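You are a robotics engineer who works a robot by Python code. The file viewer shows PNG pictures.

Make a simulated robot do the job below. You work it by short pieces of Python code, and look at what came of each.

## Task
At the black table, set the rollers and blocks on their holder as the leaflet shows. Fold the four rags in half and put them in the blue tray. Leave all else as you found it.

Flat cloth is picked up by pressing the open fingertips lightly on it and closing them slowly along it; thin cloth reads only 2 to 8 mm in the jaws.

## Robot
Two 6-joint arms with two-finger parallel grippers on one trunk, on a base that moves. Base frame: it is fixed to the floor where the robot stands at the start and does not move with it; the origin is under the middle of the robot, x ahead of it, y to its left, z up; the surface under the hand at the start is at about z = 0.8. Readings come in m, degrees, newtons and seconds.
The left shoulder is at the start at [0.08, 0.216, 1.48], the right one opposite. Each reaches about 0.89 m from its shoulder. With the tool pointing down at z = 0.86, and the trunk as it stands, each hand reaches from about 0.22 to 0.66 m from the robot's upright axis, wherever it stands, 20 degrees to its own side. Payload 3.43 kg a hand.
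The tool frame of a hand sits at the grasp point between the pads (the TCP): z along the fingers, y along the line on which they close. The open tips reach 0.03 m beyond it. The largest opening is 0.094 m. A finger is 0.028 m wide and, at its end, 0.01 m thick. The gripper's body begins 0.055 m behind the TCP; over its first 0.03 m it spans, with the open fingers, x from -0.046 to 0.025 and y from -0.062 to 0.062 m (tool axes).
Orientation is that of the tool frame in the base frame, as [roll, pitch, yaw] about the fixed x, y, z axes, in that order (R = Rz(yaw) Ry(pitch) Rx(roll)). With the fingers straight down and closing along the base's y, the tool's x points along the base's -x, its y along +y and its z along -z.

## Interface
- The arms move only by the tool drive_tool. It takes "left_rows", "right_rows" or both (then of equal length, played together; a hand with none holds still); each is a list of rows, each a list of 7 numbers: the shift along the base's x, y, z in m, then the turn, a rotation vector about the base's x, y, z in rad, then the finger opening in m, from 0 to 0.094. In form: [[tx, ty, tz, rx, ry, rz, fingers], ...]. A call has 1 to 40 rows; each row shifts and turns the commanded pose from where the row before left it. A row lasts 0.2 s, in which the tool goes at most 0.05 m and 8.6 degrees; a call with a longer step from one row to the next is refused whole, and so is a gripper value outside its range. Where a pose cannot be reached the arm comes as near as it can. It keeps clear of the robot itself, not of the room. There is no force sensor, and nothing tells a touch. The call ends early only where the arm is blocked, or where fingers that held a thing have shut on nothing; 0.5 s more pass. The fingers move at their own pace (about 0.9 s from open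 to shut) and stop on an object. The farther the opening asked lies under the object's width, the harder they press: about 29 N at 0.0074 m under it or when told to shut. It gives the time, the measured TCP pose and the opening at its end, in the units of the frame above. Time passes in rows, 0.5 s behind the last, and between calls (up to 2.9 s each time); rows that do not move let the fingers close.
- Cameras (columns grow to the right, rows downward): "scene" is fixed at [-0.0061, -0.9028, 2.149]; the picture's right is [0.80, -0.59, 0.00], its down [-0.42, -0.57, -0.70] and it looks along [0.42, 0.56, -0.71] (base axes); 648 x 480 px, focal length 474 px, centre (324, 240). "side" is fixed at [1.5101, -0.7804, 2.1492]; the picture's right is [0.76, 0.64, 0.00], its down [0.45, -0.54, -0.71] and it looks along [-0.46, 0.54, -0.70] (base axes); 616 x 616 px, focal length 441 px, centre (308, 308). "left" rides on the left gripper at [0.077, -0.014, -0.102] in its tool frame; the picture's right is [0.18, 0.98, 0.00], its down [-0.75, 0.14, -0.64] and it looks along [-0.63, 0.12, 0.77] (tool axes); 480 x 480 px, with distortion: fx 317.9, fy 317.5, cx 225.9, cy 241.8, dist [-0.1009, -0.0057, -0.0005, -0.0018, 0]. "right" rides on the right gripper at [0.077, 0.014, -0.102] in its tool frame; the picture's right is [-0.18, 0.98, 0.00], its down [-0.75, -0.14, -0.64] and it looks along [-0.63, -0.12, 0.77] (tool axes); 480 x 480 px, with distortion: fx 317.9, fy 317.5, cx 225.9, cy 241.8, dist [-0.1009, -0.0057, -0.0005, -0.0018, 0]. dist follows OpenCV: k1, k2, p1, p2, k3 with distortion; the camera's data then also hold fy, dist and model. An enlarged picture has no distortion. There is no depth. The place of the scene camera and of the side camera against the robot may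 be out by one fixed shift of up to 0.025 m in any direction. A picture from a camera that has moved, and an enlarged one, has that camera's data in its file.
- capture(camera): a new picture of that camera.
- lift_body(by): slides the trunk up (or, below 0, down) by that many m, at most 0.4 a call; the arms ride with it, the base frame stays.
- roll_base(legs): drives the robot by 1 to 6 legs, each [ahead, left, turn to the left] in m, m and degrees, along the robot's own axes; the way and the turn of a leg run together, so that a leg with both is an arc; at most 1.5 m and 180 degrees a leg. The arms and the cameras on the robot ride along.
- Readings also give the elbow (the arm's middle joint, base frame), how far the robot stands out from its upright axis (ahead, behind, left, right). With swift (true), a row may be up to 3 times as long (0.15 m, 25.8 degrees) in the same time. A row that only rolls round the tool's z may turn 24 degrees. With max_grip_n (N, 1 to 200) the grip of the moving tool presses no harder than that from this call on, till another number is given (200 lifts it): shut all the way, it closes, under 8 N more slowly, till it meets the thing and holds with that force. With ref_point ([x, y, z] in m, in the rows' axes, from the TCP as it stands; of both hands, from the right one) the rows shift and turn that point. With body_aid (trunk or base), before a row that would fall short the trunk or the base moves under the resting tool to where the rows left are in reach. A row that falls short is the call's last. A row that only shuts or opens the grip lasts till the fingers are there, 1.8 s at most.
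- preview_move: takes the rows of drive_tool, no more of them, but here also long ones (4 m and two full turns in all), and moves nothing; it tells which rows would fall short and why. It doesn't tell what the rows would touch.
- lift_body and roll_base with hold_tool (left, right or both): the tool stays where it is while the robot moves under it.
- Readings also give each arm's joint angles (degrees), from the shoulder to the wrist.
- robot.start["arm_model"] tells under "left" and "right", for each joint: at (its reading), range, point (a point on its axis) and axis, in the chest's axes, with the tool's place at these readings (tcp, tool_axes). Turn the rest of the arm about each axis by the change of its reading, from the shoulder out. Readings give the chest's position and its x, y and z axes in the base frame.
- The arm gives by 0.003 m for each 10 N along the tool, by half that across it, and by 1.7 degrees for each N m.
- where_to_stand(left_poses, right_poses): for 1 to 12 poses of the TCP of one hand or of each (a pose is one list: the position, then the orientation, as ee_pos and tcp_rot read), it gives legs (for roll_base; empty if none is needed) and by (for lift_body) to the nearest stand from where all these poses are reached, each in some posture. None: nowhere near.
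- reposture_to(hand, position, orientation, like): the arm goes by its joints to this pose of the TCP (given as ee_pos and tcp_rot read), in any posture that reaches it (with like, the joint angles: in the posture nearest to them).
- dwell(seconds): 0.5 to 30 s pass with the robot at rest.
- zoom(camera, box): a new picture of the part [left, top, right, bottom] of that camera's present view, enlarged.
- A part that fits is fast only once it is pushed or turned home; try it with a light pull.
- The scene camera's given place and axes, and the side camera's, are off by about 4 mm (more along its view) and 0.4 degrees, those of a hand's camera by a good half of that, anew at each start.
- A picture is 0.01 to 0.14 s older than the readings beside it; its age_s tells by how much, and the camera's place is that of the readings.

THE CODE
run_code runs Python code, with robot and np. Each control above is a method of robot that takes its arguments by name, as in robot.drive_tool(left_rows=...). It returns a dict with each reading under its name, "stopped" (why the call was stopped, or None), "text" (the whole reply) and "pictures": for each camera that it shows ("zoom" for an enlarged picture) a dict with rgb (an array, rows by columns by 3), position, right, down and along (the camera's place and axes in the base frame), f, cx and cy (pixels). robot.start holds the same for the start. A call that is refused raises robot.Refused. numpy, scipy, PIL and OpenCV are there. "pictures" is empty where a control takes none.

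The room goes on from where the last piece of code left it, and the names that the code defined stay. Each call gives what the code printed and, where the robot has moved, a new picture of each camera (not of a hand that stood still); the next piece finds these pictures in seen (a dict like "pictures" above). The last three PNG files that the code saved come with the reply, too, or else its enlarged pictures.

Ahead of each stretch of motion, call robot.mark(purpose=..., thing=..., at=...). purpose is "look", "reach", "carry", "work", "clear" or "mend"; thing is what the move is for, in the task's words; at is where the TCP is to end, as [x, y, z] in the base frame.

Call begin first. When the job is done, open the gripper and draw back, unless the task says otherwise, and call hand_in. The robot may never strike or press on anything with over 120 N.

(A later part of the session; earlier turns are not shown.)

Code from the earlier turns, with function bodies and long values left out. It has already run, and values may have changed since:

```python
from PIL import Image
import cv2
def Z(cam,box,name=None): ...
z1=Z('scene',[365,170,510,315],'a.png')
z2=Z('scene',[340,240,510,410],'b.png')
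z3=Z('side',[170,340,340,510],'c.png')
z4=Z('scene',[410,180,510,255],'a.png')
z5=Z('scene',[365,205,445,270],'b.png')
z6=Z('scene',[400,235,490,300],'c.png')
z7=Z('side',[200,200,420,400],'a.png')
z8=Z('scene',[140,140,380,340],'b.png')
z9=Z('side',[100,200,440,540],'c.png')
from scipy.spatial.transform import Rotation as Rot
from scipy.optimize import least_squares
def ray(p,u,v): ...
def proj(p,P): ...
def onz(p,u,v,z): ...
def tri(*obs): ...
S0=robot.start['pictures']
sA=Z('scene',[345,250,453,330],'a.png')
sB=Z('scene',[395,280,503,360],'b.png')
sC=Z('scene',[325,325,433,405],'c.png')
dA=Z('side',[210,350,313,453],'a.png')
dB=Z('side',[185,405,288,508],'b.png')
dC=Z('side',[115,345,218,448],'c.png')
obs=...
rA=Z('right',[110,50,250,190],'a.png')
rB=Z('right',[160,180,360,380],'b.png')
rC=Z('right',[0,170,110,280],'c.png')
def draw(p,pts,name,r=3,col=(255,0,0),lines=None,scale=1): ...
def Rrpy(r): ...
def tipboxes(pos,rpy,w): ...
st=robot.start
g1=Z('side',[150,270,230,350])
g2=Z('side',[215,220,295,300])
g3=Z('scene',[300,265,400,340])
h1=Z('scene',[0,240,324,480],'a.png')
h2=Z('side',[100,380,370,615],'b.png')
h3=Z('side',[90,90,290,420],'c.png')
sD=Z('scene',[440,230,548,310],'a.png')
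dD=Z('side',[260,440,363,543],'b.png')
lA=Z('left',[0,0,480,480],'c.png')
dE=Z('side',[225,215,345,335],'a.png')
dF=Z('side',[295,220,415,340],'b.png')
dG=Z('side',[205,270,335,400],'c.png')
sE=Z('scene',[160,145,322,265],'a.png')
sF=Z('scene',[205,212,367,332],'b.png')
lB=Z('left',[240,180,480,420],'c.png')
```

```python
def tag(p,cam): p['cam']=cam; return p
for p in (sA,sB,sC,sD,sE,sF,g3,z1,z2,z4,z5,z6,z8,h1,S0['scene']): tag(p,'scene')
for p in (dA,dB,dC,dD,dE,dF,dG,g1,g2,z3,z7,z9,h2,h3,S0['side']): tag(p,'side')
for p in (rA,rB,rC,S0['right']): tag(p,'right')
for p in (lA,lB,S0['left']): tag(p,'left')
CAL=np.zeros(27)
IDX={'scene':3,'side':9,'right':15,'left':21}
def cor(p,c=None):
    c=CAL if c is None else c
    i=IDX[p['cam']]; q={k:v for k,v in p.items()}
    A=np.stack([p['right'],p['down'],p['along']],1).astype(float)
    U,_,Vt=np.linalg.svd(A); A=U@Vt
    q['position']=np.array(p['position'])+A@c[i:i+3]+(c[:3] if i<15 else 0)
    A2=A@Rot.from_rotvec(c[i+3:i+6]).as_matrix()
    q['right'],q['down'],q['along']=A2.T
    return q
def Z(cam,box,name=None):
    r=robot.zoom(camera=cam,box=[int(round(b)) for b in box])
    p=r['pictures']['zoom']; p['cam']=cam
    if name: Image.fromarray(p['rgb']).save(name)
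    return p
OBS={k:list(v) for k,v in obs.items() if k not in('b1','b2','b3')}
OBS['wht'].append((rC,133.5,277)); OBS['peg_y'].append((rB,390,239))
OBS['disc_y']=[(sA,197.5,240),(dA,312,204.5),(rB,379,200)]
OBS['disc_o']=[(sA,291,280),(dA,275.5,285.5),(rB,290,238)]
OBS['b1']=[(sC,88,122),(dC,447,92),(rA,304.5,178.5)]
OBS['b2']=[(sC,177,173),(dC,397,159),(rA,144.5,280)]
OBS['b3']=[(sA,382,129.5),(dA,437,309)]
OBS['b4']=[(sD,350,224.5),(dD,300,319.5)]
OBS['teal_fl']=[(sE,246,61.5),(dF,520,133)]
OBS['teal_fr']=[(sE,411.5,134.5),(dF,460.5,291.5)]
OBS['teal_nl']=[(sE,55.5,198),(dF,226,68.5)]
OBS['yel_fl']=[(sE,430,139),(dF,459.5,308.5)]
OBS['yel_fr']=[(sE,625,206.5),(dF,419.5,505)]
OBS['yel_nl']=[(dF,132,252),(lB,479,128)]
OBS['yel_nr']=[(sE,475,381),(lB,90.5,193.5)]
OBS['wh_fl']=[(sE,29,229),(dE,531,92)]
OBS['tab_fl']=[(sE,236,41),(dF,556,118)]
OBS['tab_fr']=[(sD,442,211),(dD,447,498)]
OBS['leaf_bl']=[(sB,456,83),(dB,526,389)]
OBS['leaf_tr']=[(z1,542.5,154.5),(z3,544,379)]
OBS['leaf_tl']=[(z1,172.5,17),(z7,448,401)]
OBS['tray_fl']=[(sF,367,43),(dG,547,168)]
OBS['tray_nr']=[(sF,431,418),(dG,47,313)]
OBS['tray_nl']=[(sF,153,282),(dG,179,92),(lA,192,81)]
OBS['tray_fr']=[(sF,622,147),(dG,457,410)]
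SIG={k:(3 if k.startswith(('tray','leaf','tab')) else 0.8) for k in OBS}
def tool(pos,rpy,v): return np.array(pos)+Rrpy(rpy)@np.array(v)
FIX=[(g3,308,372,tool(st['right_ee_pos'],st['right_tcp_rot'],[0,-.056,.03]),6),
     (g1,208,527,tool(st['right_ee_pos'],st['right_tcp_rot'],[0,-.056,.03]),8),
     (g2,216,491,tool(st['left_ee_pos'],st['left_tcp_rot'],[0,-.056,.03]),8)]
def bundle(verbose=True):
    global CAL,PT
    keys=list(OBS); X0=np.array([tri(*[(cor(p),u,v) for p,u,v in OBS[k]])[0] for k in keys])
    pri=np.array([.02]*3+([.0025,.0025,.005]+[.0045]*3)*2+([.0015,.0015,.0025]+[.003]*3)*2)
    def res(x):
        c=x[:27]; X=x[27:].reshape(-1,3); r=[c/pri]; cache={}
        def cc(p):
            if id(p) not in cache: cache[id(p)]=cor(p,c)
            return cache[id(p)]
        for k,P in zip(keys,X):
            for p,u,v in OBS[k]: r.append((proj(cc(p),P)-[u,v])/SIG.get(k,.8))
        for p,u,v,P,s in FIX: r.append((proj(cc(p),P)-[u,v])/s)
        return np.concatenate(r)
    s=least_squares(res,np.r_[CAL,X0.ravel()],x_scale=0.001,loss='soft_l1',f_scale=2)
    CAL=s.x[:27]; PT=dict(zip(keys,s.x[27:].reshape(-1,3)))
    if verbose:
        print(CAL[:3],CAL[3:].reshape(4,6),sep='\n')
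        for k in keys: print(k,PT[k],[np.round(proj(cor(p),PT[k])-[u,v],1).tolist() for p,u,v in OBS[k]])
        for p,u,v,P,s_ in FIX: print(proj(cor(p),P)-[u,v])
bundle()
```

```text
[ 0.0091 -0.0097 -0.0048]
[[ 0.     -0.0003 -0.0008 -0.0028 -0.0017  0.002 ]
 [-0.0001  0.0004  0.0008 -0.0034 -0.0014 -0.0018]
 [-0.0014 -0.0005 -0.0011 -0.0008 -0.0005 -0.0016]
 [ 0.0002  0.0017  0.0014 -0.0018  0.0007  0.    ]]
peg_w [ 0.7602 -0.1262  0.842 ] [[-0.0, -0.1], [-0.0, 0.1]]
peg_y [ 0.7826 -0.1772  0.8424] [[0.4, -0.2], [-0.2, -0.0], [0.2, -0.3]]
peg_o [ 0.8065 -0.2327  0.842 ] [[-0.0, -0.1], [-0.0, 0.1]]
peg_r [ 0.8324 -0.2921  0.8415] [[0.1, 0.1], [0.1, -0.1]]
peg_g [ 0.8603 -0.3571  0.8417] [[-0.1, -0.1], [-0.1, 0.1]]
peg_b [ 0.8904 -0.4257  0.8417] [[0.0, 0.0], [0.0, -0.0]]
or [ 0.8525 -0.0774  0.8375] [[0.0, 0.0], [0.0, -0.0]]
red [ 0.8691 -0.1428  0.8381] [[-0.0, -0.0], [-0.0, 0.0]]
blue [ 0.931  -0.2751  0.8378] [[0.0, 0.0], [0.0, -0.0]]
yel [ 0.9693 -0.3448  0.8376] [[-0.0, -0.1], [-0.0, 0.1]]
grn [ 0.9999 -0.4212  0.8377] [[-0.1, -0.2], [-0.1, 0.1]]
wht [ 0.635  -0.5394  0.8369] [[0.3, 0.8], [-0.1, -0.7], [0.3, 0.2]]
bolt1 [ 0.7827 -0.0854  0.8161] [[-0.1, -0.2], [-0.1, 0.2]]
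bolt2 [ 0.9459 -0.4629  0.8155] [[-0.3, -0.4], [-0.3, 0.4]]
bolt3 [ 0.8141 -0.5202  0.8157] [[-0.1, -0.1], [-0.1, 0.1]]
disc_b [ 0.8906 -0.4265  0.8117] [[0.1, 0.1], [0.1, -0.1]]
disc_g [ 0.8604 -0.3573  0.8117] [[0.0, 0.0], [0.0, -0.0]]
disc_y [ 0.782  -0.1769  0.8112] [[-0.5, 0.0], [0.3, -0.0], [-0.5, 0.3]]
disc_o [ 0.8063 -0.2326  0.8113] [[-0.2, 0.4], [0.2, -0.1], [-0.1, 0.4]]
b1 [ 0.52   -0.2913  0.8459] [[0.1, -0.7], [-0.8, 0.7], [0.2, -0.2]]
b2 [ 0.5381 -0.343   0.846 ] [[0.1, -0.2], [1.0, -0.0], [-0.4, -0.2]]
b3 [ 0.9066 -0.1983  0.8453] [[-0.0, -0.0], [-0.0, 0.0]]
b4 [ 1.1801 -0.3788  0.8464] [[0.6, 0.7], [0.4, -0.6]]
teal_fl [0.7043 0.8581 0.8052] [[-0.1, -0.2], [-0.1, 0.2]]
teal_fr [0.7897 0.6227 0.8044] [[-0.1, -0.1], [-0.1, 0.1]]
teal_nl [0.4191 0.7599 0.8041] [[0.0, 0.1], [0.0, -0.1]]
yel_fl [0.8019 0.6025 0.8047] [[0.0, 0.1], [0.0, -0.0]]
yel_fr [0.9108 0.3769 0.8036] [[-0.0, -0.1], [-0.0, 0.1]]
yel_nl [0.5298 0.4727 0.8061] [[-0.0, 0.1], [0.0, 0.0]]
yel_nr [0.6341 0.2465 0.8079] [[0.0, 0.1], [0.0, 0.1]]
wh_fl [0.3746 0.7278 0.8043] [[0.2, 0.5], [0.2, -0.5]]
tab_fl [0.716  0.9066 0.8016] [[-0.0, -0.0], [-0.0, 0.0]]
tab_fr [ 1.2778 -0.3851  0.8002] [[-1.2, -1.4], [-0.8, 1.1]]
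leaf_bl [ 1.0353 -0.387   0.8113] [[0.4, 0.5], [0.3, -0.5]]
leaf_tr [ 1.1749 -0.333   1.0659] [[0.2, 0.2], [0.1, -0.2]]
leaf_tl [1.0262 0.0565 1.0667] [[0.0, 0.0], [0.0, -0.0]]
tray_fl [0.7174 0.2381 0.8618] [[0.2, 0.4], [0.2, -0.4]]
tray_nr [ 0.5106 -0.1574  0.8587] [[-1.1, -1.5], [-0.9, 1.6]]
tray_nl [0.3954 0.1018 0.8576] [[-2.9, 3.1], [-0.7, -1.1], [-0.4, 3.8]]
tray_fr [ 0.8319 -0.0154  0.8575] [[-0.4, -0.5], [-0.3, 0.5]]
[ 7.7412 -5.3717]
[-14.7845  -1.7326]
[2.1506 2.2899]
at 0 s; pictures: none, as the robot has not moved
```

```python
TH=np.radians(23.5); eu=np.array([np.cos(TH),np.sin(TH),0]); ev=np.array([-np.sin(TH),np.cos(TH),0]); ez=np.array([0,0,1.])
def W(u,v,z): return u*eu+v*ev+z*ez
def UV(P): P=np.asarray(P); return np.stack([P@eu,P@ev,P[...,2]],-1)
def ortho(p,u0,u1,v0,v1,z,res,grid=None,corr=True):
    # picture: up = +u, left = +v
    q=cor(p) if corr else p
    us=np.arange(u1,u0,-res); vs=np.arange(v1,v0,-res)
    U,V=np.meshgrid(us,vs,indexing='ij'); P=U[...,None]*eu+V[...,None]*ev+z*ez
    m=proj(q,P).astype(np.float32)
    im=cv2.remap(np.ascontiguousarray(p['rgb']),m[...,0],m[...,1],cv2.INTER_CUBIC)
    if grid:
        ov=im.copy()
        for u in np.arange(np.ceil(u0/grid)*grid,u1,grid):
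            y=int(round((u1-u)/res)); cv2.line(ov,(0,y),(im.shape[1],y),(0,255,255),1); cv2.putText(im,'%.3f'%u,(2,y-2),0,.35,(255,0,0)); cv2.putText(ov,'%.3f'%u,(2,y-2),0,.35,(255,0,0))
        for v in np.arange(np.ceil(v0/grid)*grid,v1,grid):
            x=int(round((v1-v)/res)); cv2.line(ov,(x,0),(x,im.shape[0]),(0,255,255),1); cv2.putText(im,'%.3f'%v,(x+2,10),0,.35,(255,0,0)); cv2.putText(ov,'%.3f'%v,(x+2,10),0,.35,(255,0,0))
        im=cv2.addWeighted(im,.65,ov,.35,0)
    return im
def save(im,n): Image.fromarray(im).save(n)
for k in PT: print(k,UV(PT[k]))
save(ortho(z9,0.2,1.15,-0.95,0.65,0.80,0.0015,0.1),'a.png')
save(np.vstack([ortho(dA,0.53,0.70,-0.68,-0.38,0.819,0.0003,0.02),ortho(sA,0.53,0.70,-0.68,-0.38,0.819,0.0003,0.02)]),'b.png')
save(np.vstack([ortho(dA,0.69,0.79,-0.72,-0.38,0.8375,0.0003,0.02),ortho(sA,0.69,0.79,-0.72,-0.38,0.8375,0.0003,0.02)]),'c.png')
```

```text
peg_w [ 0.6468 -0.4188  0.842 ]
peg_y [ 0.6471 -0.4746  0.8424]
peg_o [ 0.6468 -0.5349  0.842 ]
peg_r [ 0.6468 -0.5998  0.8415]
peg_g [ 0.6466 -0.6705  0.8417]
peg_b [ 0.6468 -0.7454  0.8417]
or [ 0.7509 -0.4109  0.8375]
red [ 0.74   -0.4775  0.8381]
blue [ 0.7441 -0.6235  0.8378]
yel [ 0.7514 -0.7027  0.8376]
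grn [ 0.749  -0.785   0.8377]
wht [ 0.3673 -0.7479  0.8369]
bolt1 [ 0.6837 -0.3904  0.8161]
bolt2 [ 0.6829 -0.8017  0.8155]
bolt3 [ 0.5392 -0.8016  0.8157]
disc_b [ 0.6467 -0.7462  0.8117]
disc_g [ 0.6466 -0.6708  0.8117]
disc_y [ 0.6467 -0.474   0.8112]
disc_o [ 0.6467 -0.5348  0.8113]
b1 [ 0.3608 -0.4745  0.8459]
b2 [ 0.3567 -0.5291  0.846 ]
b3 [ 0.7523 -0.5433  0.8453]
b4 [ 0.9312 -0.8179  0.8464]
teal_fl [0.9881 0.5061 0.8052]
teal_fr [0.9725 0.2562 0.8044]
teal_nl [0.6873 0.5298 0.8041]
yel_fl [0.9756 0.2327 0.8047]
yel_fr [ 0.9856 -0.0175  0.8036]
yel_nl [0.6743 0.2222 0.8061]
yel_nr [ 0.6798 -0.0268  0.8079]
wh_fl [0.6338 0.5181 0.8043]
tab_fl [1.0181 0.5459 0.8016]
tab_fr [ 1.0183 -0.8627  0.8002]
leaf_bl [ 0.7951 -0.7677  0.8113]
leaf_tr [ 0.9447 -0.7739  1.0659]
leaf_tl [ 0.9636 -0.3574  1.0667]
tray_fl [ 0.7528 -0.0677  0.8618]
tray_nr [ 0.4055 -0.348   0.8587]
tray_nl [ 0.4032 -0.0644  0.8576]
tray_fr [ 0.7568 -0.3458  0.8575]
at 0 s; pictures: a.png, b.png, c.png
```

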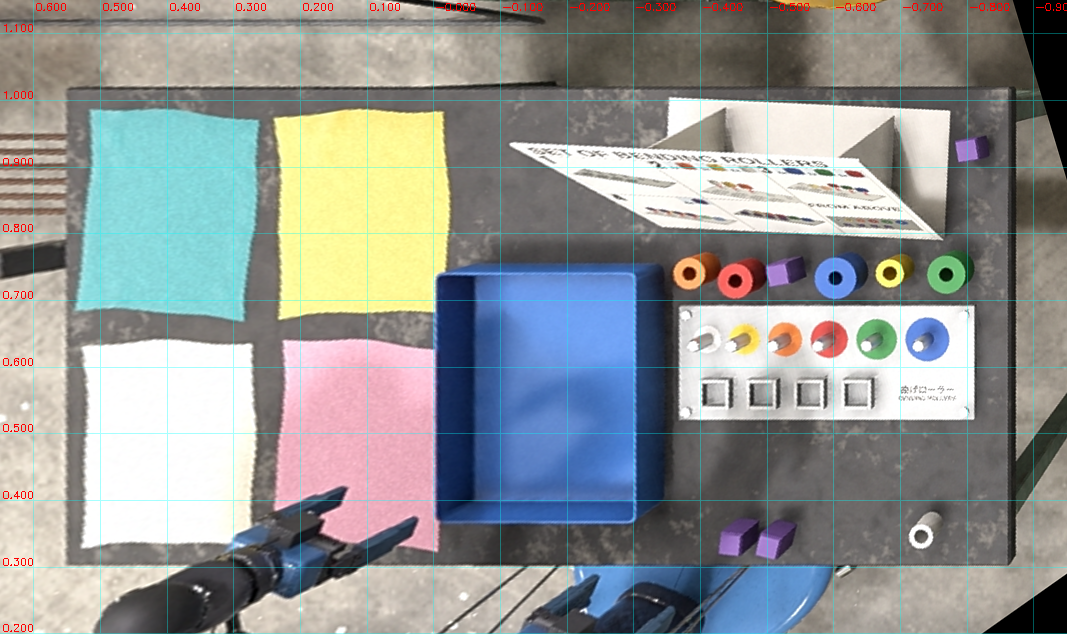

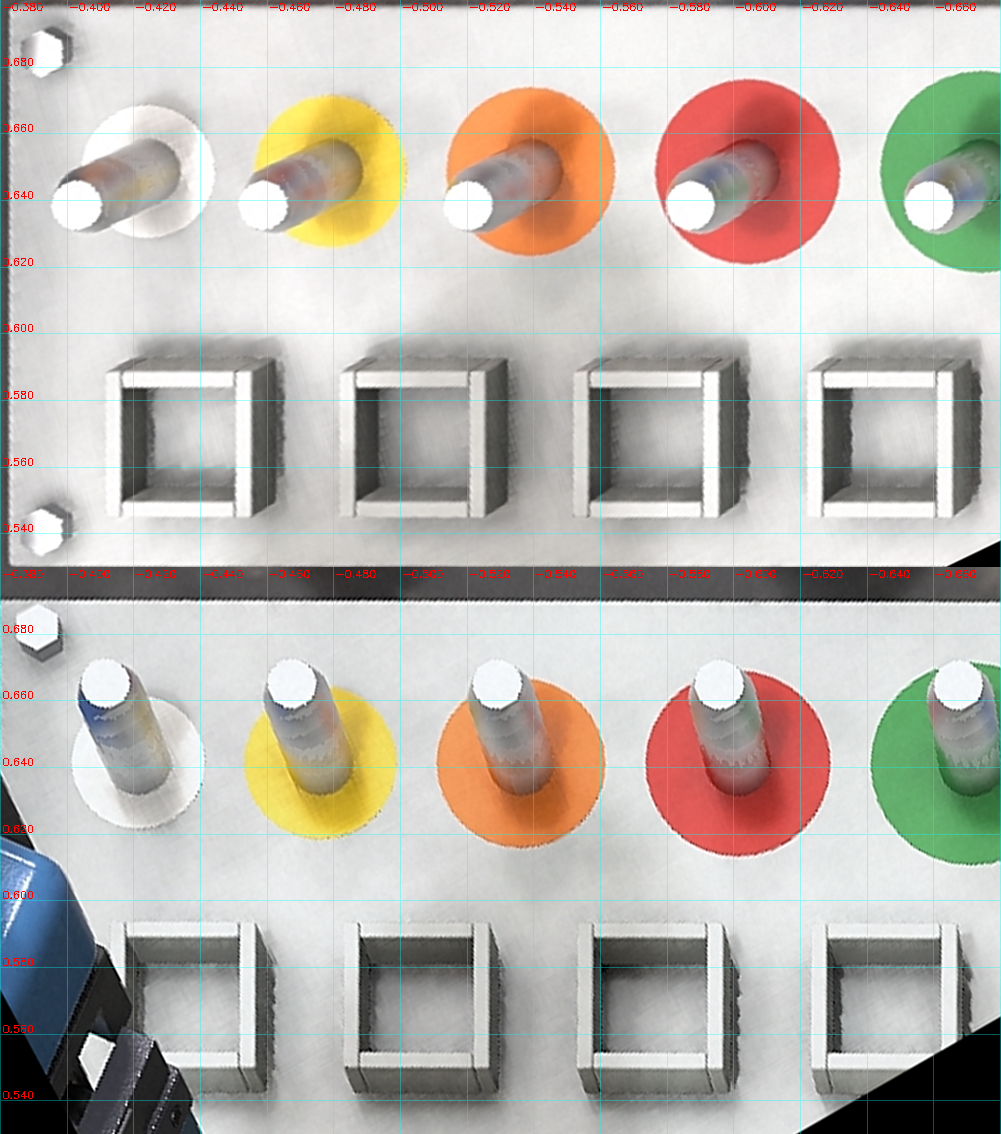

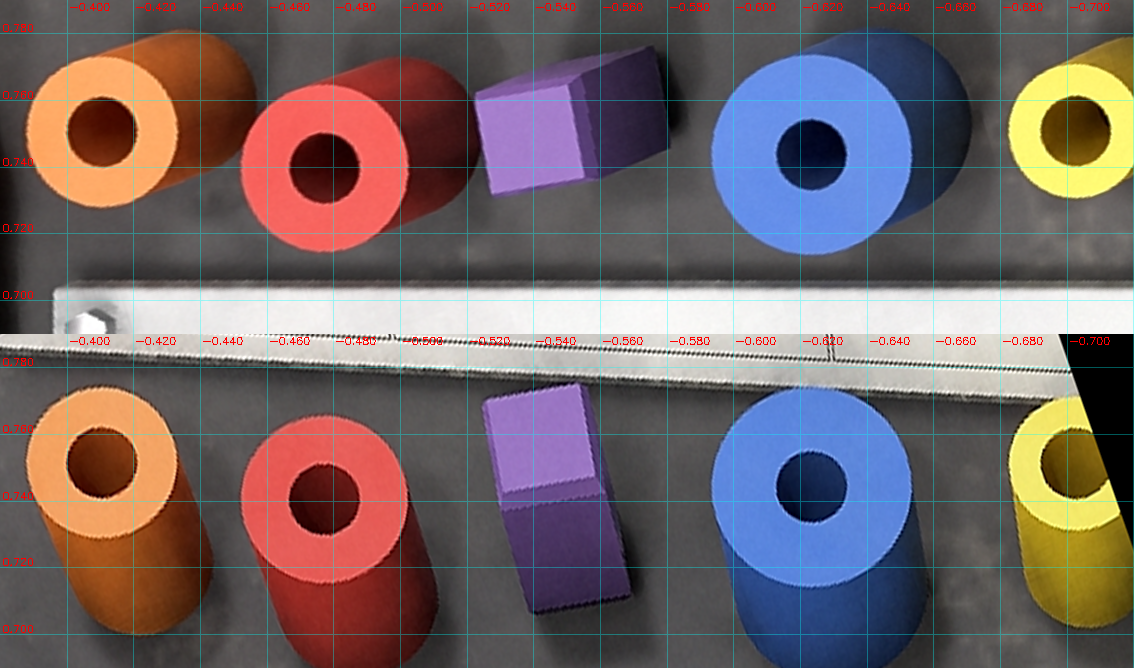

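```python
k1=Z('scene',[60,300,300,480],'a.png')
k2=Z('side',[110,100,240,260],'b.png')
k3=Z('side',[110,270,250,410],'c.png')
```

```text
at 0 s; pictures: a.png, b.png, c.png
```

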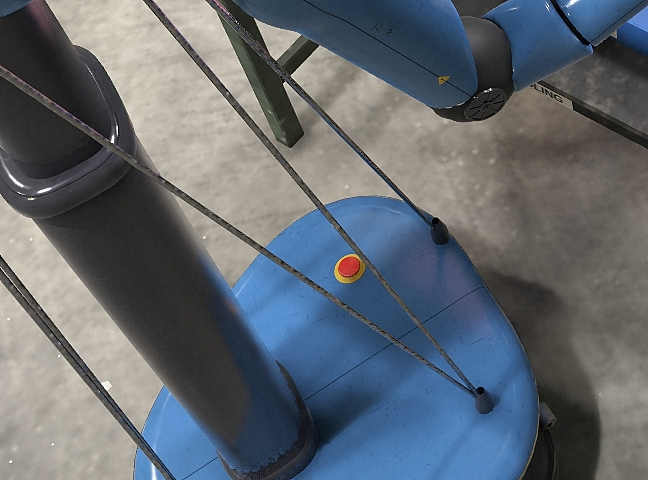

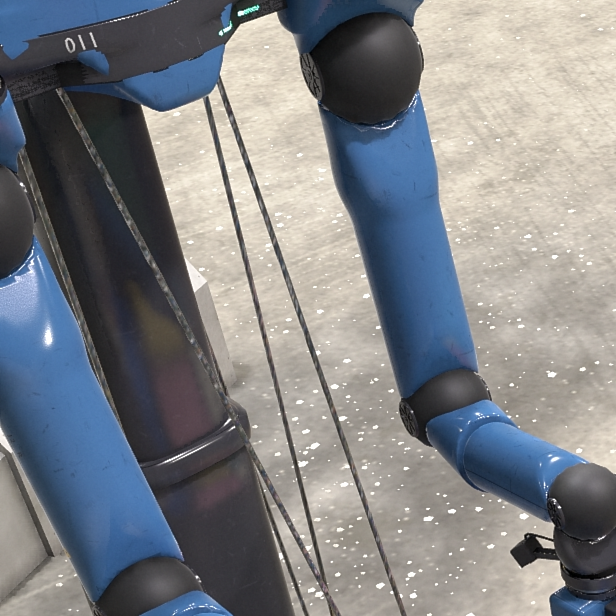

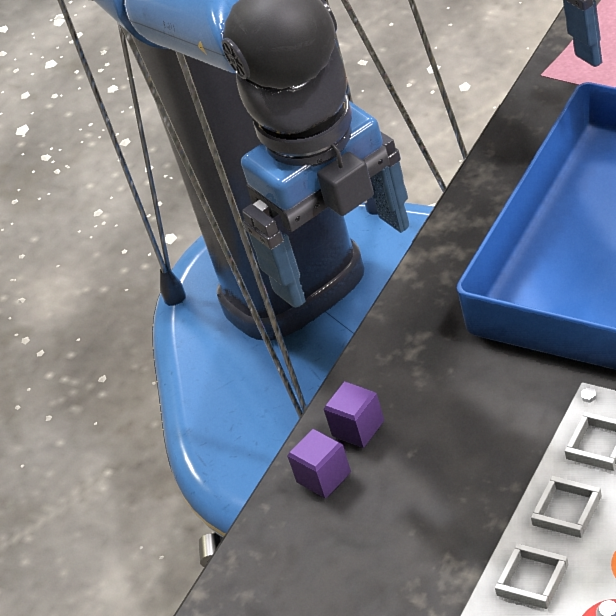

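```python
c1,c2,c3=cor(k1),cor(k2),cor(k3)
for z in (0.2,0.25,0.3,0.35): print(z,onz(c1,440,238,z),onz(c1,484,408,z),onz(c3,174,298,z),onz(c1,485,287,z),onz(c1,537,420,z),onz(c1,365,196,z))
# stays: plane-plane intersections
def plane(p,a,b):
    o,d1=ray(p,*a); _,d2=ray(p,*b); n=np.cross(d1,d2); n/=np.linalg.norm(n); return n,n@o
def line_at(pl1,pl2,z):
    A=np.array([pl1[0],pl2[0],[0,0,1]]); return np.linalg.solve(A,[pl1[1],pl2[1],z])
sc={'R1':plane(c1,(0,68),(478,393)),'R2':plane(c1,(150,0),(478,393)),'L':plane(c1,(215,0),(434,224))}
sd={'a':plane(c3,(125,30),(300,415)),'b':plane(c3,(180,55),(304,412)),'c':plane(c2,(62,92),(335,612)),'d':plane(c2,(221,82),(402,612)),'e':plane(c2,(207,98),(328,600))}
for a,b in [('R1','a'),('R2','b'),('R2','a'),('R1','b'),('L','c'),('L','d')]:
    print(a,b,[line_at(sc[a],sd[b],z) for z in (0.3,0.8,1.4)])
print('leg near right',UV(onz(cor(h2),197,443,0)),UV(onz(cor(h2),208,430,0)),'far right',UV(onz(cor(h2),500,545,0)),'near left',UV(onz(c1,292,147,0)))
print('pole', [onz(c1,315,445,z) for z in (.25,.3)], [onz(c3,330,310,z) for z in (.25,.3)])
print('coil', UV(onz(cor(S0['side']),385,580,0)),UV(onz(cor(S0['side']),405,500,0)))
AM=robot.start['arm_model']
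def fk(side,q,full=False):
    m=AM[side]; Rr=np.eye(3); t=np.zeros(3); pts=[]
    for i in range(7):
        a=np.array(m['axis'][i],float); p=np.array(m['point'][i],float)
        pts.append(Rr@p+t)
        if i==2: continue
        Ri=Rot.from_rotvec(a/np.linalg.norm(a)*np.radians(q[i]-m['at'][i])).as_matrix()
        t=Rr@(p-Ri@p)+t; Rr=Rr@Ri
    P=Rr@np.array(m['tcp'])+t; R=Rr@np.array(m['tool_axes']).T
    return (P,R,pts) if full else (P,R)
JI=[0,1,3,4,5,6]
def ik(side,P,R,base,zc,q0=None):
    # base=(x,y,heading deg), zc chest height
    Rb=Rot.from_euler('z',base[2],degrees=True).as_matrix()
    Pc=Rb.T@(np.asarray(P)-[base[0],base[1],zc]); Rc=Rb.T@R
    m=AM[side]; q=np.array(m['at'] if q0 is None else q0,float); rg=np.array(m['range'])[JI]
    def res(x):
        qq=q.copy(); qq[JI]=x; p,r=fk(side,qq)
        return np.r_[(p-Pc)*1000,Rot.from_matrix(r@Rc.T).as_rotvec()*300]
    s=least_squares(res,np.clip(q[JI],rg[:,0]+.01,rg[:,1]-.01),bounds=(rg[:,0],rg[:,1]),max_nfev=60)
    q[JI]=s.x; return q,np.linalg.norm(s.fun)
print(fk('right',st['right_joint angles']))
```

```text
0.2 [0.231  0.1463 0.2   ] [ 0.1546 -0.1357  0.2   ] [-0.2892 -0.0863  0.2   ] [0.249  0.0285 0.2   ] [ 0.2093 -0.1979  0.2   ] [0.1653 0.2896 0.2   ]
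0.25 [0.2252 0.1191 0.25  ] [ 0.1507 -0.1557  0.25  ] [-0.2427 -0.1044  0.25  ] [0.2427 0.0043 0.25  ] [ 0.204  -0.2163  0.25  ] [0.1611 0.2587 0.25  ]
0.3 [0.2193 0.0919 0.3   ] [ 0.1468 -0.1757  0.3   ] [-0.1962 -0.1225  0.3   ] [ 0.2364 -0.0199  0.3   ] [ 0.1987 -0.2347  0.3   ] [0.157  0.2278 0.3   ]
0.35 [0.2134 0.0646 0.35  ] [ 0.1429 -0.1957  0.35  ] [-0.1497 -0.1406  0.35  ] [ 0.23   -0.0441  0.35  ] [ 0.1934 -0.253   0.35  ] [0.1528 0.1968 0.35  ]
R1 a [array([ 0.1558, -0.1662,  0.3   ]), array([ 0.0278, -0.1535,  0.8   ]), array([-0.1257, -0.1384,  1.4   ])]
R2 b [array([ 0.152, -0.165,  0.3  ]), array([ 0.0796, -0.1375,  0.8   ]), array([-0.0071, -0.1044,  1.4   ])]
R2 a [array([ 0.1519, -0.1648,  0.3   ]), array([ 0.0848, -0.1744,  0.8   ]), array([ 0.0042, -0.1858,  1.4   ])]
R1 b [array([ 0.1561, -0.1669,  0.3   ]), array([ 0.0086, -0.1059,  0.8   ]), array([-0.1683, -0.0327,  1.4   ])]
L c [array([0.2266, 0.0979, 0.3   ]), array([0.1281, 0.0365, 0.8   ]), array([ 0.0099, -0.0372,  1.4   ])]
L d [array([0.2263, 0.0995, 0.3   ]), array([0.1151, 0.1093, 0.8   ]), array([-0.0183,  0.1212,  1.4   ])]
leg near right [ 0.3609 -0.846   0.    ] [ 0.3705 -0.8181  0.    ] far right [ 0.9813 -0.8423  0.    ] near left [0.3413 0.4966 0.    ]
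pole [array([-0.069 , -0.0568,  0.25  ]), array([-0.0671, -0.0794,  0.3   ])] [array([-0.0722,  0.0131,  0.25  ]), array([-0.0302, -0.0081,  0.3   ])]
coil [ 1.2445 -0.7444  0.    ] [ 1.2795 -0.3834  0.    ]
(array([ 0.5249, -0.2655, -0.4476]), array([[-1.    ,  0.0016,  0.0001],
       [ 0.0016,  1.    , -0.    ],
       [-0.0001, -0.    , -1.    ]]))
at 0 s; pictures: none, as the robot has not moved
```

```python
def Rtool(psi,tilt=0.,roll=0.):
    # psi: direction (table frame, deg) of the tool's -x; tilt: fingers lean toward that direction; roll: lean about that direction
    R0=np.diag([-1.,1,-1])
    return Rot.from_euler('z',23.5+psi,degrees=True).as_matrix()@Rot.from_euler('x',roll,degrees=True).as_matrix()@Rot.from_euler('y',-tilt,degrees=True).as_matrix()@R0
def stand(u,v,d): P=W(u,v,0); return (P[0],P[1],23.5+d)
def chk(side,name,uvz,R,b,zc,q0=None):
    q,e=ik(side,W(*uvz),R,b,zc,q0); _,_,pts=fk(side,q,True)
    print('%-8s'%name,np.round(q,0),'err %.1f'%e,'elbow',np.round(pts[3]+[0,0,zc],3)); return q
A0=stand(0.0,-0.42,15); A1=stand(0.11,-0.42,15)
for z in (0.845,0.92): chk('right','white',(0.367,-0.748,z),Rtool(-55),A0,1.42)
for n,uv in dict(pw=(.647,-.419),pb=(.647,-.746),o=(.751,-.411),g=(.749,-.785),b1=(.361,-.4745),b2=(.357,-.529),s1=(.568,-.435),s4=(.568,-.645)).items():
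    for z in (0.845,0.92): chk('right',n,(*uv,z),Rtool(-55),A1,1.42)
print('pallet',UV(onz(cor(S0['side']),107,250,0)),UV(onz(cor(S0['side']),0,345,0)))
im=np.ascontiguousarray(S0['side']['rgb'].copy())
circ=lambda u,v,r,z:[W(u+r*np.cos(a),v+r*np.sin(a),z) for a in np.linspace(0,2*np.pi,40)]
draw(cor(S0['side']),[],'a.png',lines=[circ(0,-.42,.33,0),circ(.45,-1.25,.33,0),circ(-.03,-1.0,.33,0)])
draw(cor(S0['scene']),[],'b.png',lines=[circ(0,-.42,.33,0),circ(.45,-1.25,.33,0),circ(-.03,-1.0,.33,0)])
save(np.hstack([ortho(rA,0.32,0.40,-0.57,-0.44,0.8458,0.0002,0.01)]),'c.png')
```

```text
white    [ 46. -13.   0. 108.  -0. -95.  24.] err 0.0 elbow [ 0.047 -0.182  1.059]
white    [  46.  -12.    0.  121.   -0. -109.   24.] err 0.0 elbow [ 0.052 -0.187  1.058]
pw       [-10.  15.   0.  77.   0. -91.  80.] err 0.0 elbow [ 0.205 -0.193  1.079]
pw       [ -10.   15.    0.   90.    0. -105.   80.] err 0.0 elbow [ 0.207 -0.193  1.08 ]
pb       [ 34.  11.   0.  81.  -0. -93.  36.] err 0.0 elbow [ 0.17  -0.276  1.072]
pb       [  34.   12.    0.   94.   -0. -106.   36.] err 0.0 elbow [ 0.172 -0.278  1.073]
o        [ -6.  35.   0.  44.   0. -79.  76.] err 0.0 elbow [ 0.318 -0.19   1.146]
o        [ -6.  32.   0.  63.   0. -95.  76.] err 0.0 elbow [ 0.304 -0.191  1.134]
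g        [ 34.  33.   0.  48.  -0. -81.  36.] err 0.0 elbow [ 0.269 -0.344  1.137]
g        [ 34.  31.   0.  66.  -0. -96.  36.] err 0.0 elbow [ 0.259 -0.338  1.127]
b1       [-33. -28.   0. 119.   0. -91. 103.] err 0.0 elbow [-0.037 -0.293  1.084]
b1       [ -33.  -28.    0.  132.    0. -104.  103.] err 0.0 elbow [-0.036 -0.292  1.083]
b2       [-20. -35.   0. 122.   0. -87.  90.] err 0.0 elbow [-0.087 -0.275  1.102]
b2       [ -20.  -36.    0.  136.    0. -100.   90.] err 0.0 elbow [-0.09  -0.276  1.104]
s1       [-13.   2.   0.  93.   0. -95.  83.] err 0.0 elbow [ 0.127 -0.205  1.059]
s1       [ -13.    3.    0.  105.    0. -108.   83.] err 0.0 elbow [ 0.133 -0.203  1.06 ]
s4       [ 22.  -5.   0. 100.  -0. -96.  48.] err 0.0 elbow [ 0.087 -0.218  1.056]
s4       [  22.   -3.    0.  113.   -0. -109.   48.] err 0.0 elbow [ 0.094 -0.221  1.056]
pallet [-1.2557  0.8965  0.    ] [-1.3182 -0.151   0.    ]
at 0 s; pictures: a.png, b.png, c.png
```

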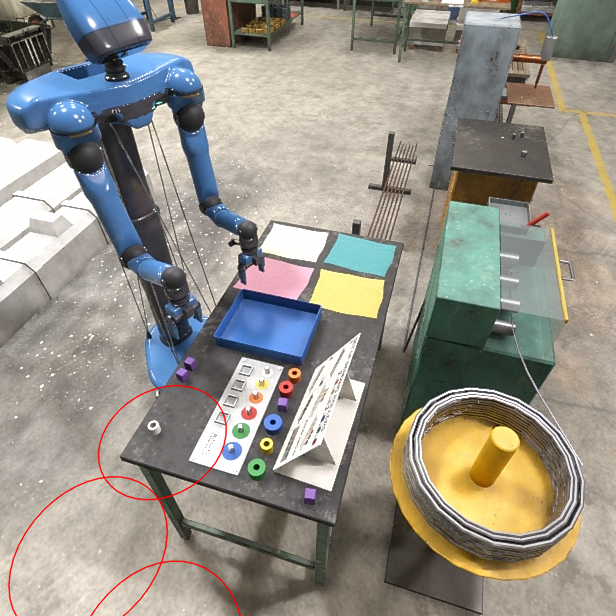

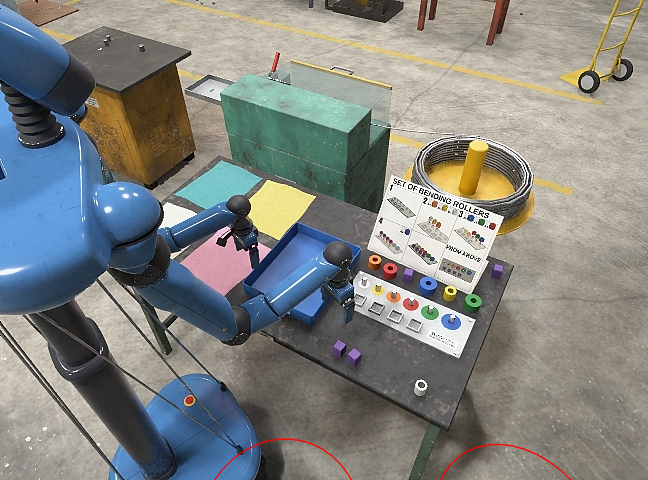

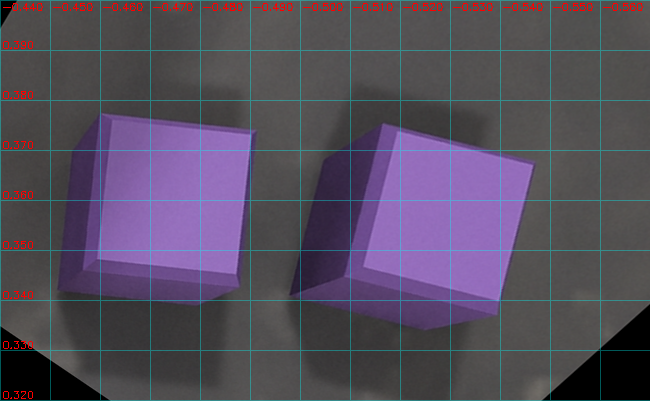

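```python
STATE=dict(robot.start)
def upd(r,show=True):
    for k,v in r.items():
        if k not in('pictures','text'): STATE[k]=v
    for c,p in (r.get('pictures') or {}).items(): p['cam']=c
    if show:
        if r.get('stopped'): print('STOPPED',r['stopped']); print(r['text'])
        b=STATE['robot x, y, heading']
        print('t',STATE['clock'],'base uv',UV([b[0],b[1],0])[:2],'d',round(b[2]-23.5,1),'chest',STATE['chest position'])
        for s in('left','right'):
            R=Rrpy(STATE[s+'_tcp_rot'])
            print(s,'uvz',UV(STATE[s+'_ee_pos']),'psi %.1f'%((np.degrees(np.arctan2(-R[1,0],-R[0,0]))-23.5+180)%360-180),'axis',UV(R[:,2]),'w',STATE[s+'_width'],'q',STATE[s+'_joint angles'])
    return r
def basepose():
    c=STATE['chest position']; a=np.array(STATE['chest axes'][0]); return np.array([c[0],c[1],np.degrees(np.arctan2(a[1],a[0]))])
def leg(a,b):
    a=np.array(a,float); b=np.array(b,float); th=np.radians((b[2]-a[2]+180)%360-180); h=np.radians(a[2])+th/2
    D=b[:2]-a[:2]; k=1 if abs(th)<1e-6 else (th/2)/np.sin(th/2)
    return [float(k*(D[0]*np.cos(h)+D[1]*np.sin(h))),float(k*(-D[0]*np.sin(h)+D[1]*np.cos(h))),float(np.degrees(th))]
def mark(purpose,thing,uvz): robot.mark(purpose=purpose,thing=thing,at=[float(x) for x in W(*uvz)])
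mark('reach','white roller',(0.367,-0.748,0.845))
L=leg(basepose(),A0); print(L)
r=upd(robot.roll_base(legs=[L])); print(r['text'])
```

```text
[0.03143031877278723, -0.4267291644168455, 38.5]
t 3.0 base uv [-0.0001 -0.4095] d 14.5 chest [0.1631, -0.3789, 1.4797]
left uvz [ 0.3938 -0.1769  0.9641] psi 14.8 axis [ 0.0009 -0.0034 -1.    ] w 0.094 q [-13.6, 3.1, 0.0, 102.4, 0.1, -105.5, 13.6]
right uvz [ 0.5743 -0.5357  1.0322] psi 14.7 axis [ 0.0004 -0.0017 -1.    ] w 0.094 q [6.3, 17.1, 0.0, 96.4, 0.0, -113.5, -6.3]
clock: 3.0
left_ee_pos: [0.4317, -0.0052, 0.9641]
left_tcp_rot: [-179.8, 0.0, -141.7]
left_width: 0.094
left_joint angles: [-13.6, 3.1, 0.0, 102.4, 0.1, -105.5, 13.6]
left_elbow: [0.145, -0.138, 1.12]
right_ee_pos: [0.7403, -0.2623, 1.0322]
right_tcp_rot: [-179.9, 0.0, -141.8]
right_width: 0.094
right_joint angles: [6.3, 17.1, 0.0, 96.4, 0.0, -113.5, -6.3]
right_elbow: [0.481, -0.425, 1.144]
trunk travel left (down, up): [-0.811, 0.029]
robot x, y, heading: [0.1632, -0.3756, 38.0]
stands out: [0.57, 0.35, 0.37, 0.36]
chest position: [0.1631, -0.3789, 1.4797]
chest axes: [[0.7853, 0.6192, 0.0], [-0.6192, 0.7853, -0.0015], [-0.0009, 0.0012, 1.0]]
at 3 s; pictures: scene, right, left, side
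```

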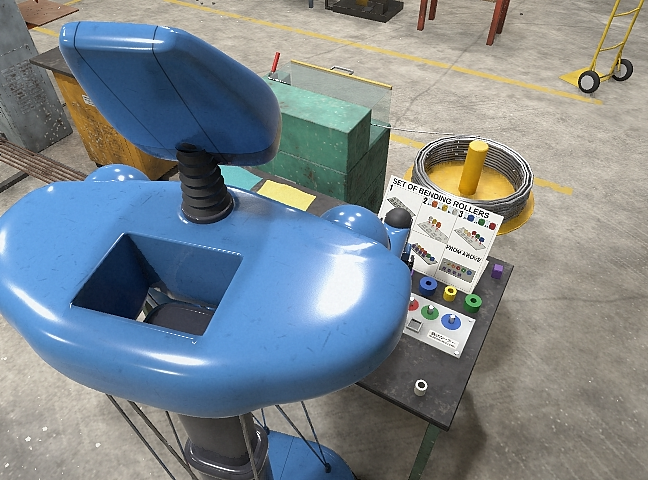

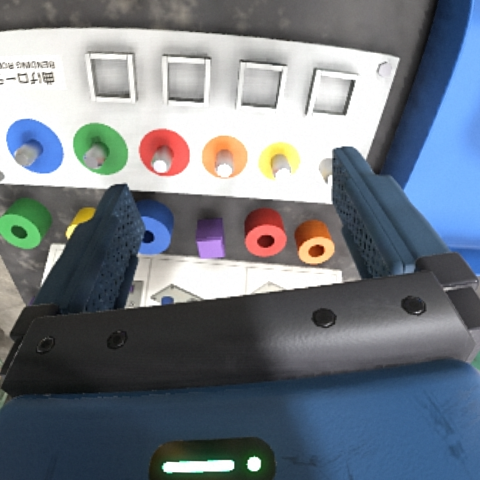

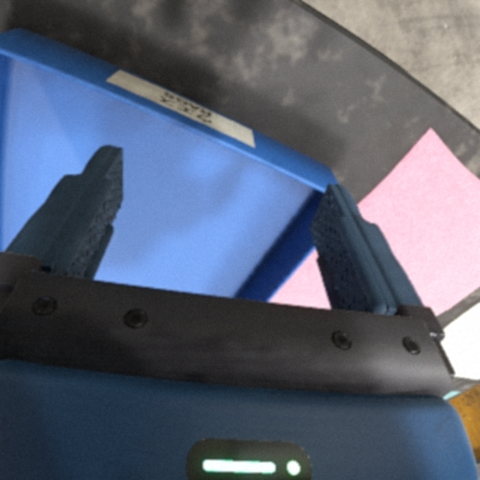

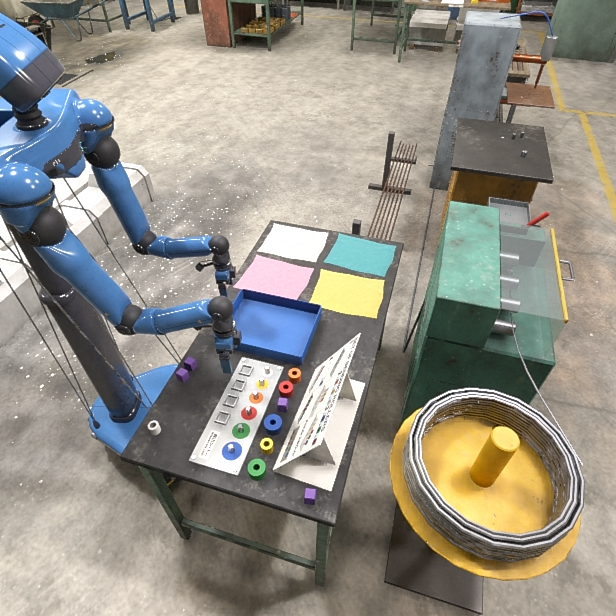

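```python
rD=Z('right',[0,30,200,270],'a.png'); rE=Z('right',[180,30,420,270],'b.png')
print({a:b for a,b in rD.items() if a!='rgb'}); print(seen['right']['position'])
for p in (rD,rE):
    print({k:np.round(proj(cor(p),PT[k]),1).tolist() for k in ['peg_y','peg_o','peg_r','peg_g','peg_b','or','red','blue','grn','b3','disc_b','disc_g','disc_o','disc_y']})
dH=Z('side',[225,210,415,330],'c.png')
```

```text
{'position': array([ 0.6709, -0.2994,  1.1338]), 'right': array([-0.4635,  0.8861, -0.0021]), 'down': array([0.6776, 0.356 , 0.6436]), 'along': array([ 0.571 ,  0.2969, -0.7654]), 'f': 556.2, 'cx': 489.6, 'cy': 427.2, 'age_s': 0.074, 'cam': 'right'}
[ 0.6709 -0.2994  1.1338]
{'peg_y': [590.3, 310.4], 'peg_o': [487.1, 302.7], 'peg_r': [374.4, 294.7], 'peg_g': [248.9, 286.0], 'peg_b': [113.4, 277.1], 'or': [650.2, 443.6], 'red': [560.1, 427.1], 'blue': [349.2, 419.1], 'grn': [111.2, 410.8], 'b3': [464.5, 441.8], 'disc_b': [138.0, 255.0], 'disc_g': [264.9, 263.8], 'disc_o': [487.7, 279.2], 'disc_y': [584.7, 285.8]}
{'peg_y': [189.6, 307.6], 'peg_o': [84.2, 299.8], 'peg_r': [-31.0, 291.6], 'peg_g': [-159.1, 282.7], 'peg_b': [-297.4, 273.6], 'or': [250.7, 443.6], 'red': [158.7, 426.8], 'blue': [-56.7, 418.6], 'grn': [-299.7, 410.1], 'b3': [61.1, 441.9], 'disc_b': [-272.4, 251.1], 'disc_g': [-142.8, 260.0], 'disc_o': [84.8, 275.8], 'disc_y': [183.8, 282.5]}
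at 3 s; pictures: a.png, b.png, c.png
```

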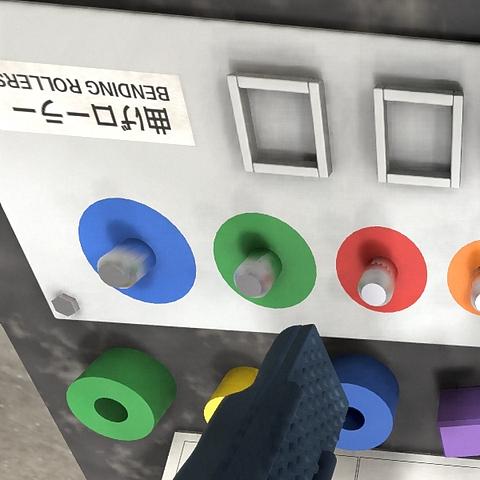

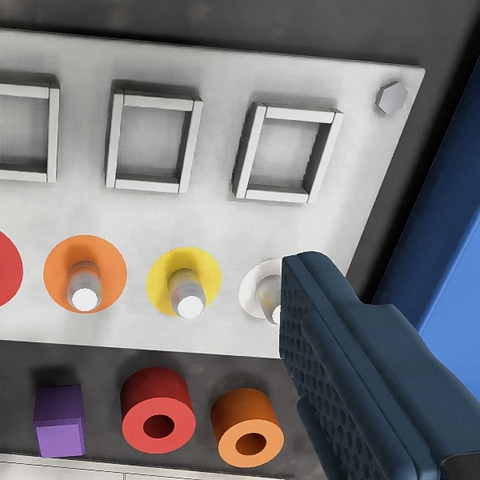

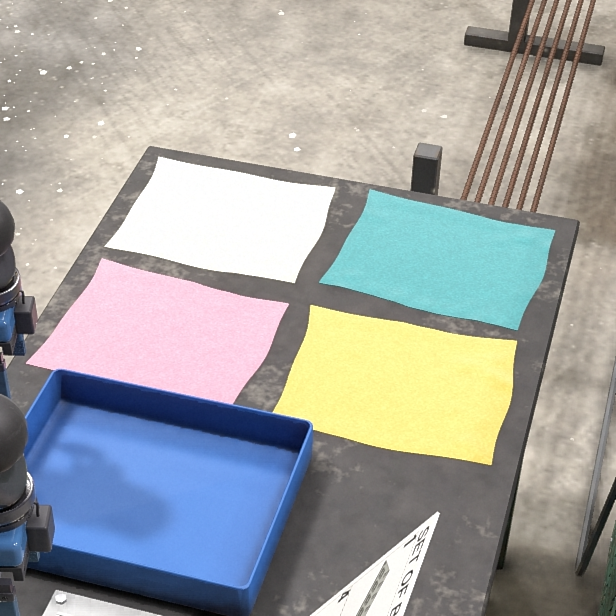

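```python
for k,o in {'peg_b':(rD,114,273.5),'peg_g':(rD,248.5,284.5),'peg_r':(rD,373.5,294),'peg_o':(rE,85,299),'peg_y':(rE,190.5,307),'or':(rE,250.5,443.5),'red':(rE,158.5,426.5),'grn':(rD,111,410),'bolt2':(rD,64,305),'b3':(rE,58.5,440)}.items(): OBS[k].append(o)
SIG['b3']=2; SIG['bolt2']=1.5
bundle(False); print(CAL[:3],CAL[3:].reshape(4,6),sep='\n')
for k in PT:
    if k[:3] in('peg','or','red','blu','yel','grn','wht','b1','b2','b3','b4','dis','bol'): print(k,UV(PT[k]),[np.round(proj(cor(p),PT[k])-[u,v],1).tolist() for p,u,v in OBS[k]])
save(np.vstack([ortho(p,0.54,0.60,-0.68,-0.40,0.8232,0.00025,0.01) for p in (dA,sA,rD,rE)]),'a.png')
```

```text
[ 0.0094 -0.0106 -0.0059]
[[ 0.0001 -0.0008 -0.0004 -0.0025 -0.0017  0.0029]
 [-0.0005  0.0007  0.0012 -0.0026 -0.0013 -0.0012]
 [-0.002  -0.0003 -0.001  -0.001  -0.0007 -0.0023]
 [ 0.0001  0.0018  0.0015 -0.0018  0.0005 -0.    ]]
peg_w [ 0.6464 -0.4196  0.8425] [[-0.1, -0.1], [-0.1, 0.1]]
peg_y [ 0.6466 -0.4752  0.8427] [[0.1, -0.2], [-0.1, -0.1], [0.3, -0.2], [-0.4, -0.2]]
peg_o [ 0.6464 -0.5354  0.8423] [[-0.3, -0.2], [0.1, -0.0], [-0.4, -0.2]]
peg_r [ 0.6463 -0.6006  0.8421] [[0.5, -0.1], [-0.1, -0.0], [0.4, -0.2]]
peg_g [ 0.646  -0.6711  0.842 ] [[-0.0, -0.1], [-0.2, 0.1], [0.1, 0.1]]
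peg_b [ 0.6459 -0.7457  0.8414] [[-0.6, 0.8], [-0.2, 0.1], [-0.2, 1.3]]
or [ 0.7505 -0.4118  0.838 ] [[0.2, -0.1], [-0.0, 0.0], [0.2, -0.2]]
red [ 0.7395 -0.4784  0.8386] [[0.1, -0.1], [-0.0, 0.1], [0.2, -0.1]]
blue [ 0.7435 -0.6241  0.8381] [[0.0, 0.0], [0.0, -0.0]]
yel [ 0.7508 -0.7032  0.8378] [[-0.1, -0.1], [-0.1, 0.1]]
grn [ 0.7484 -0.7855  0.8379] [[-0.1, -0.4], [-0.0, 0.1], [-0.1, -0.4]]
wht [ 0.3671 -0.7482  0.8374] [[0.6, 0.5], [0.1, -0.7], [0.2, -0.0]]
bolt1 [ 0.6833 -0.3912  0.8167] [[-0.1, -0.2], [-0.1, 0.2]]
bolt2 [ 0.6823 -0.8022  0.8158] [[-0.2, -0.6], [-0.3, 0.4], [0.1, -0.3]]
bolt3 [ 0.5387 -0.802   0.816 ] [[-0.1, -0.1], [-0.1, 0.1]]
disc_b [ 0.6461 -0.7467  0.8119] [[0.1, 0.1], [0.1, -0.1]]
disc_g [ 0.646  -0.6713  0.8121] [[0.0, 0.0], [0.0, -0.0]]
disc_y [ 0.6462 -0.4747  0.8115] [[-0.7, 0.1], [0.3, 0.0], [-0.6, 0.4]]
disc_o [ 0.6462 -0.5354  0.8117] [[-0.3, 0.5], [0.3, -0.0], [-0.1, 0.5]]
b1 [ 0.3605 -0.4751  0.8465] [[0.1, -0.7], [-1.0, 0.7], [0.2, -0.2]]
b2 [ 0.3565 -0.5297  0.8466] [[0.1, -0.2], [0.9, -0.0], [-0.4, -0.2]]
b3 [ 0.7515 -0.5445  0.8458] [[0.6, 0.4], [-0.7, 0.6], [1.7, 1.0]]
b4 [ 0.9303 -0.8184  0.8465] [[0.5, 0.6], [0.4, -0.5]]
yel_fl [0.9751 0.231  0.8057] [[0.0, 0.1], [0.0, -0.1]]
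yel_fr [ 0.985  -0.019   0.8044] [[-0.0, -0.1], [-0.0, 0.0]]
yel_nl [0.6739 0.2216 0.8064] [[-0.0, 0.0], [0.0, 0.0]]
yel_nr [ 0.6809 -0.027   0.8069] [[0.0, 0.1], [0.0, 0.1]]
at 3 s; pictures: a.png
```

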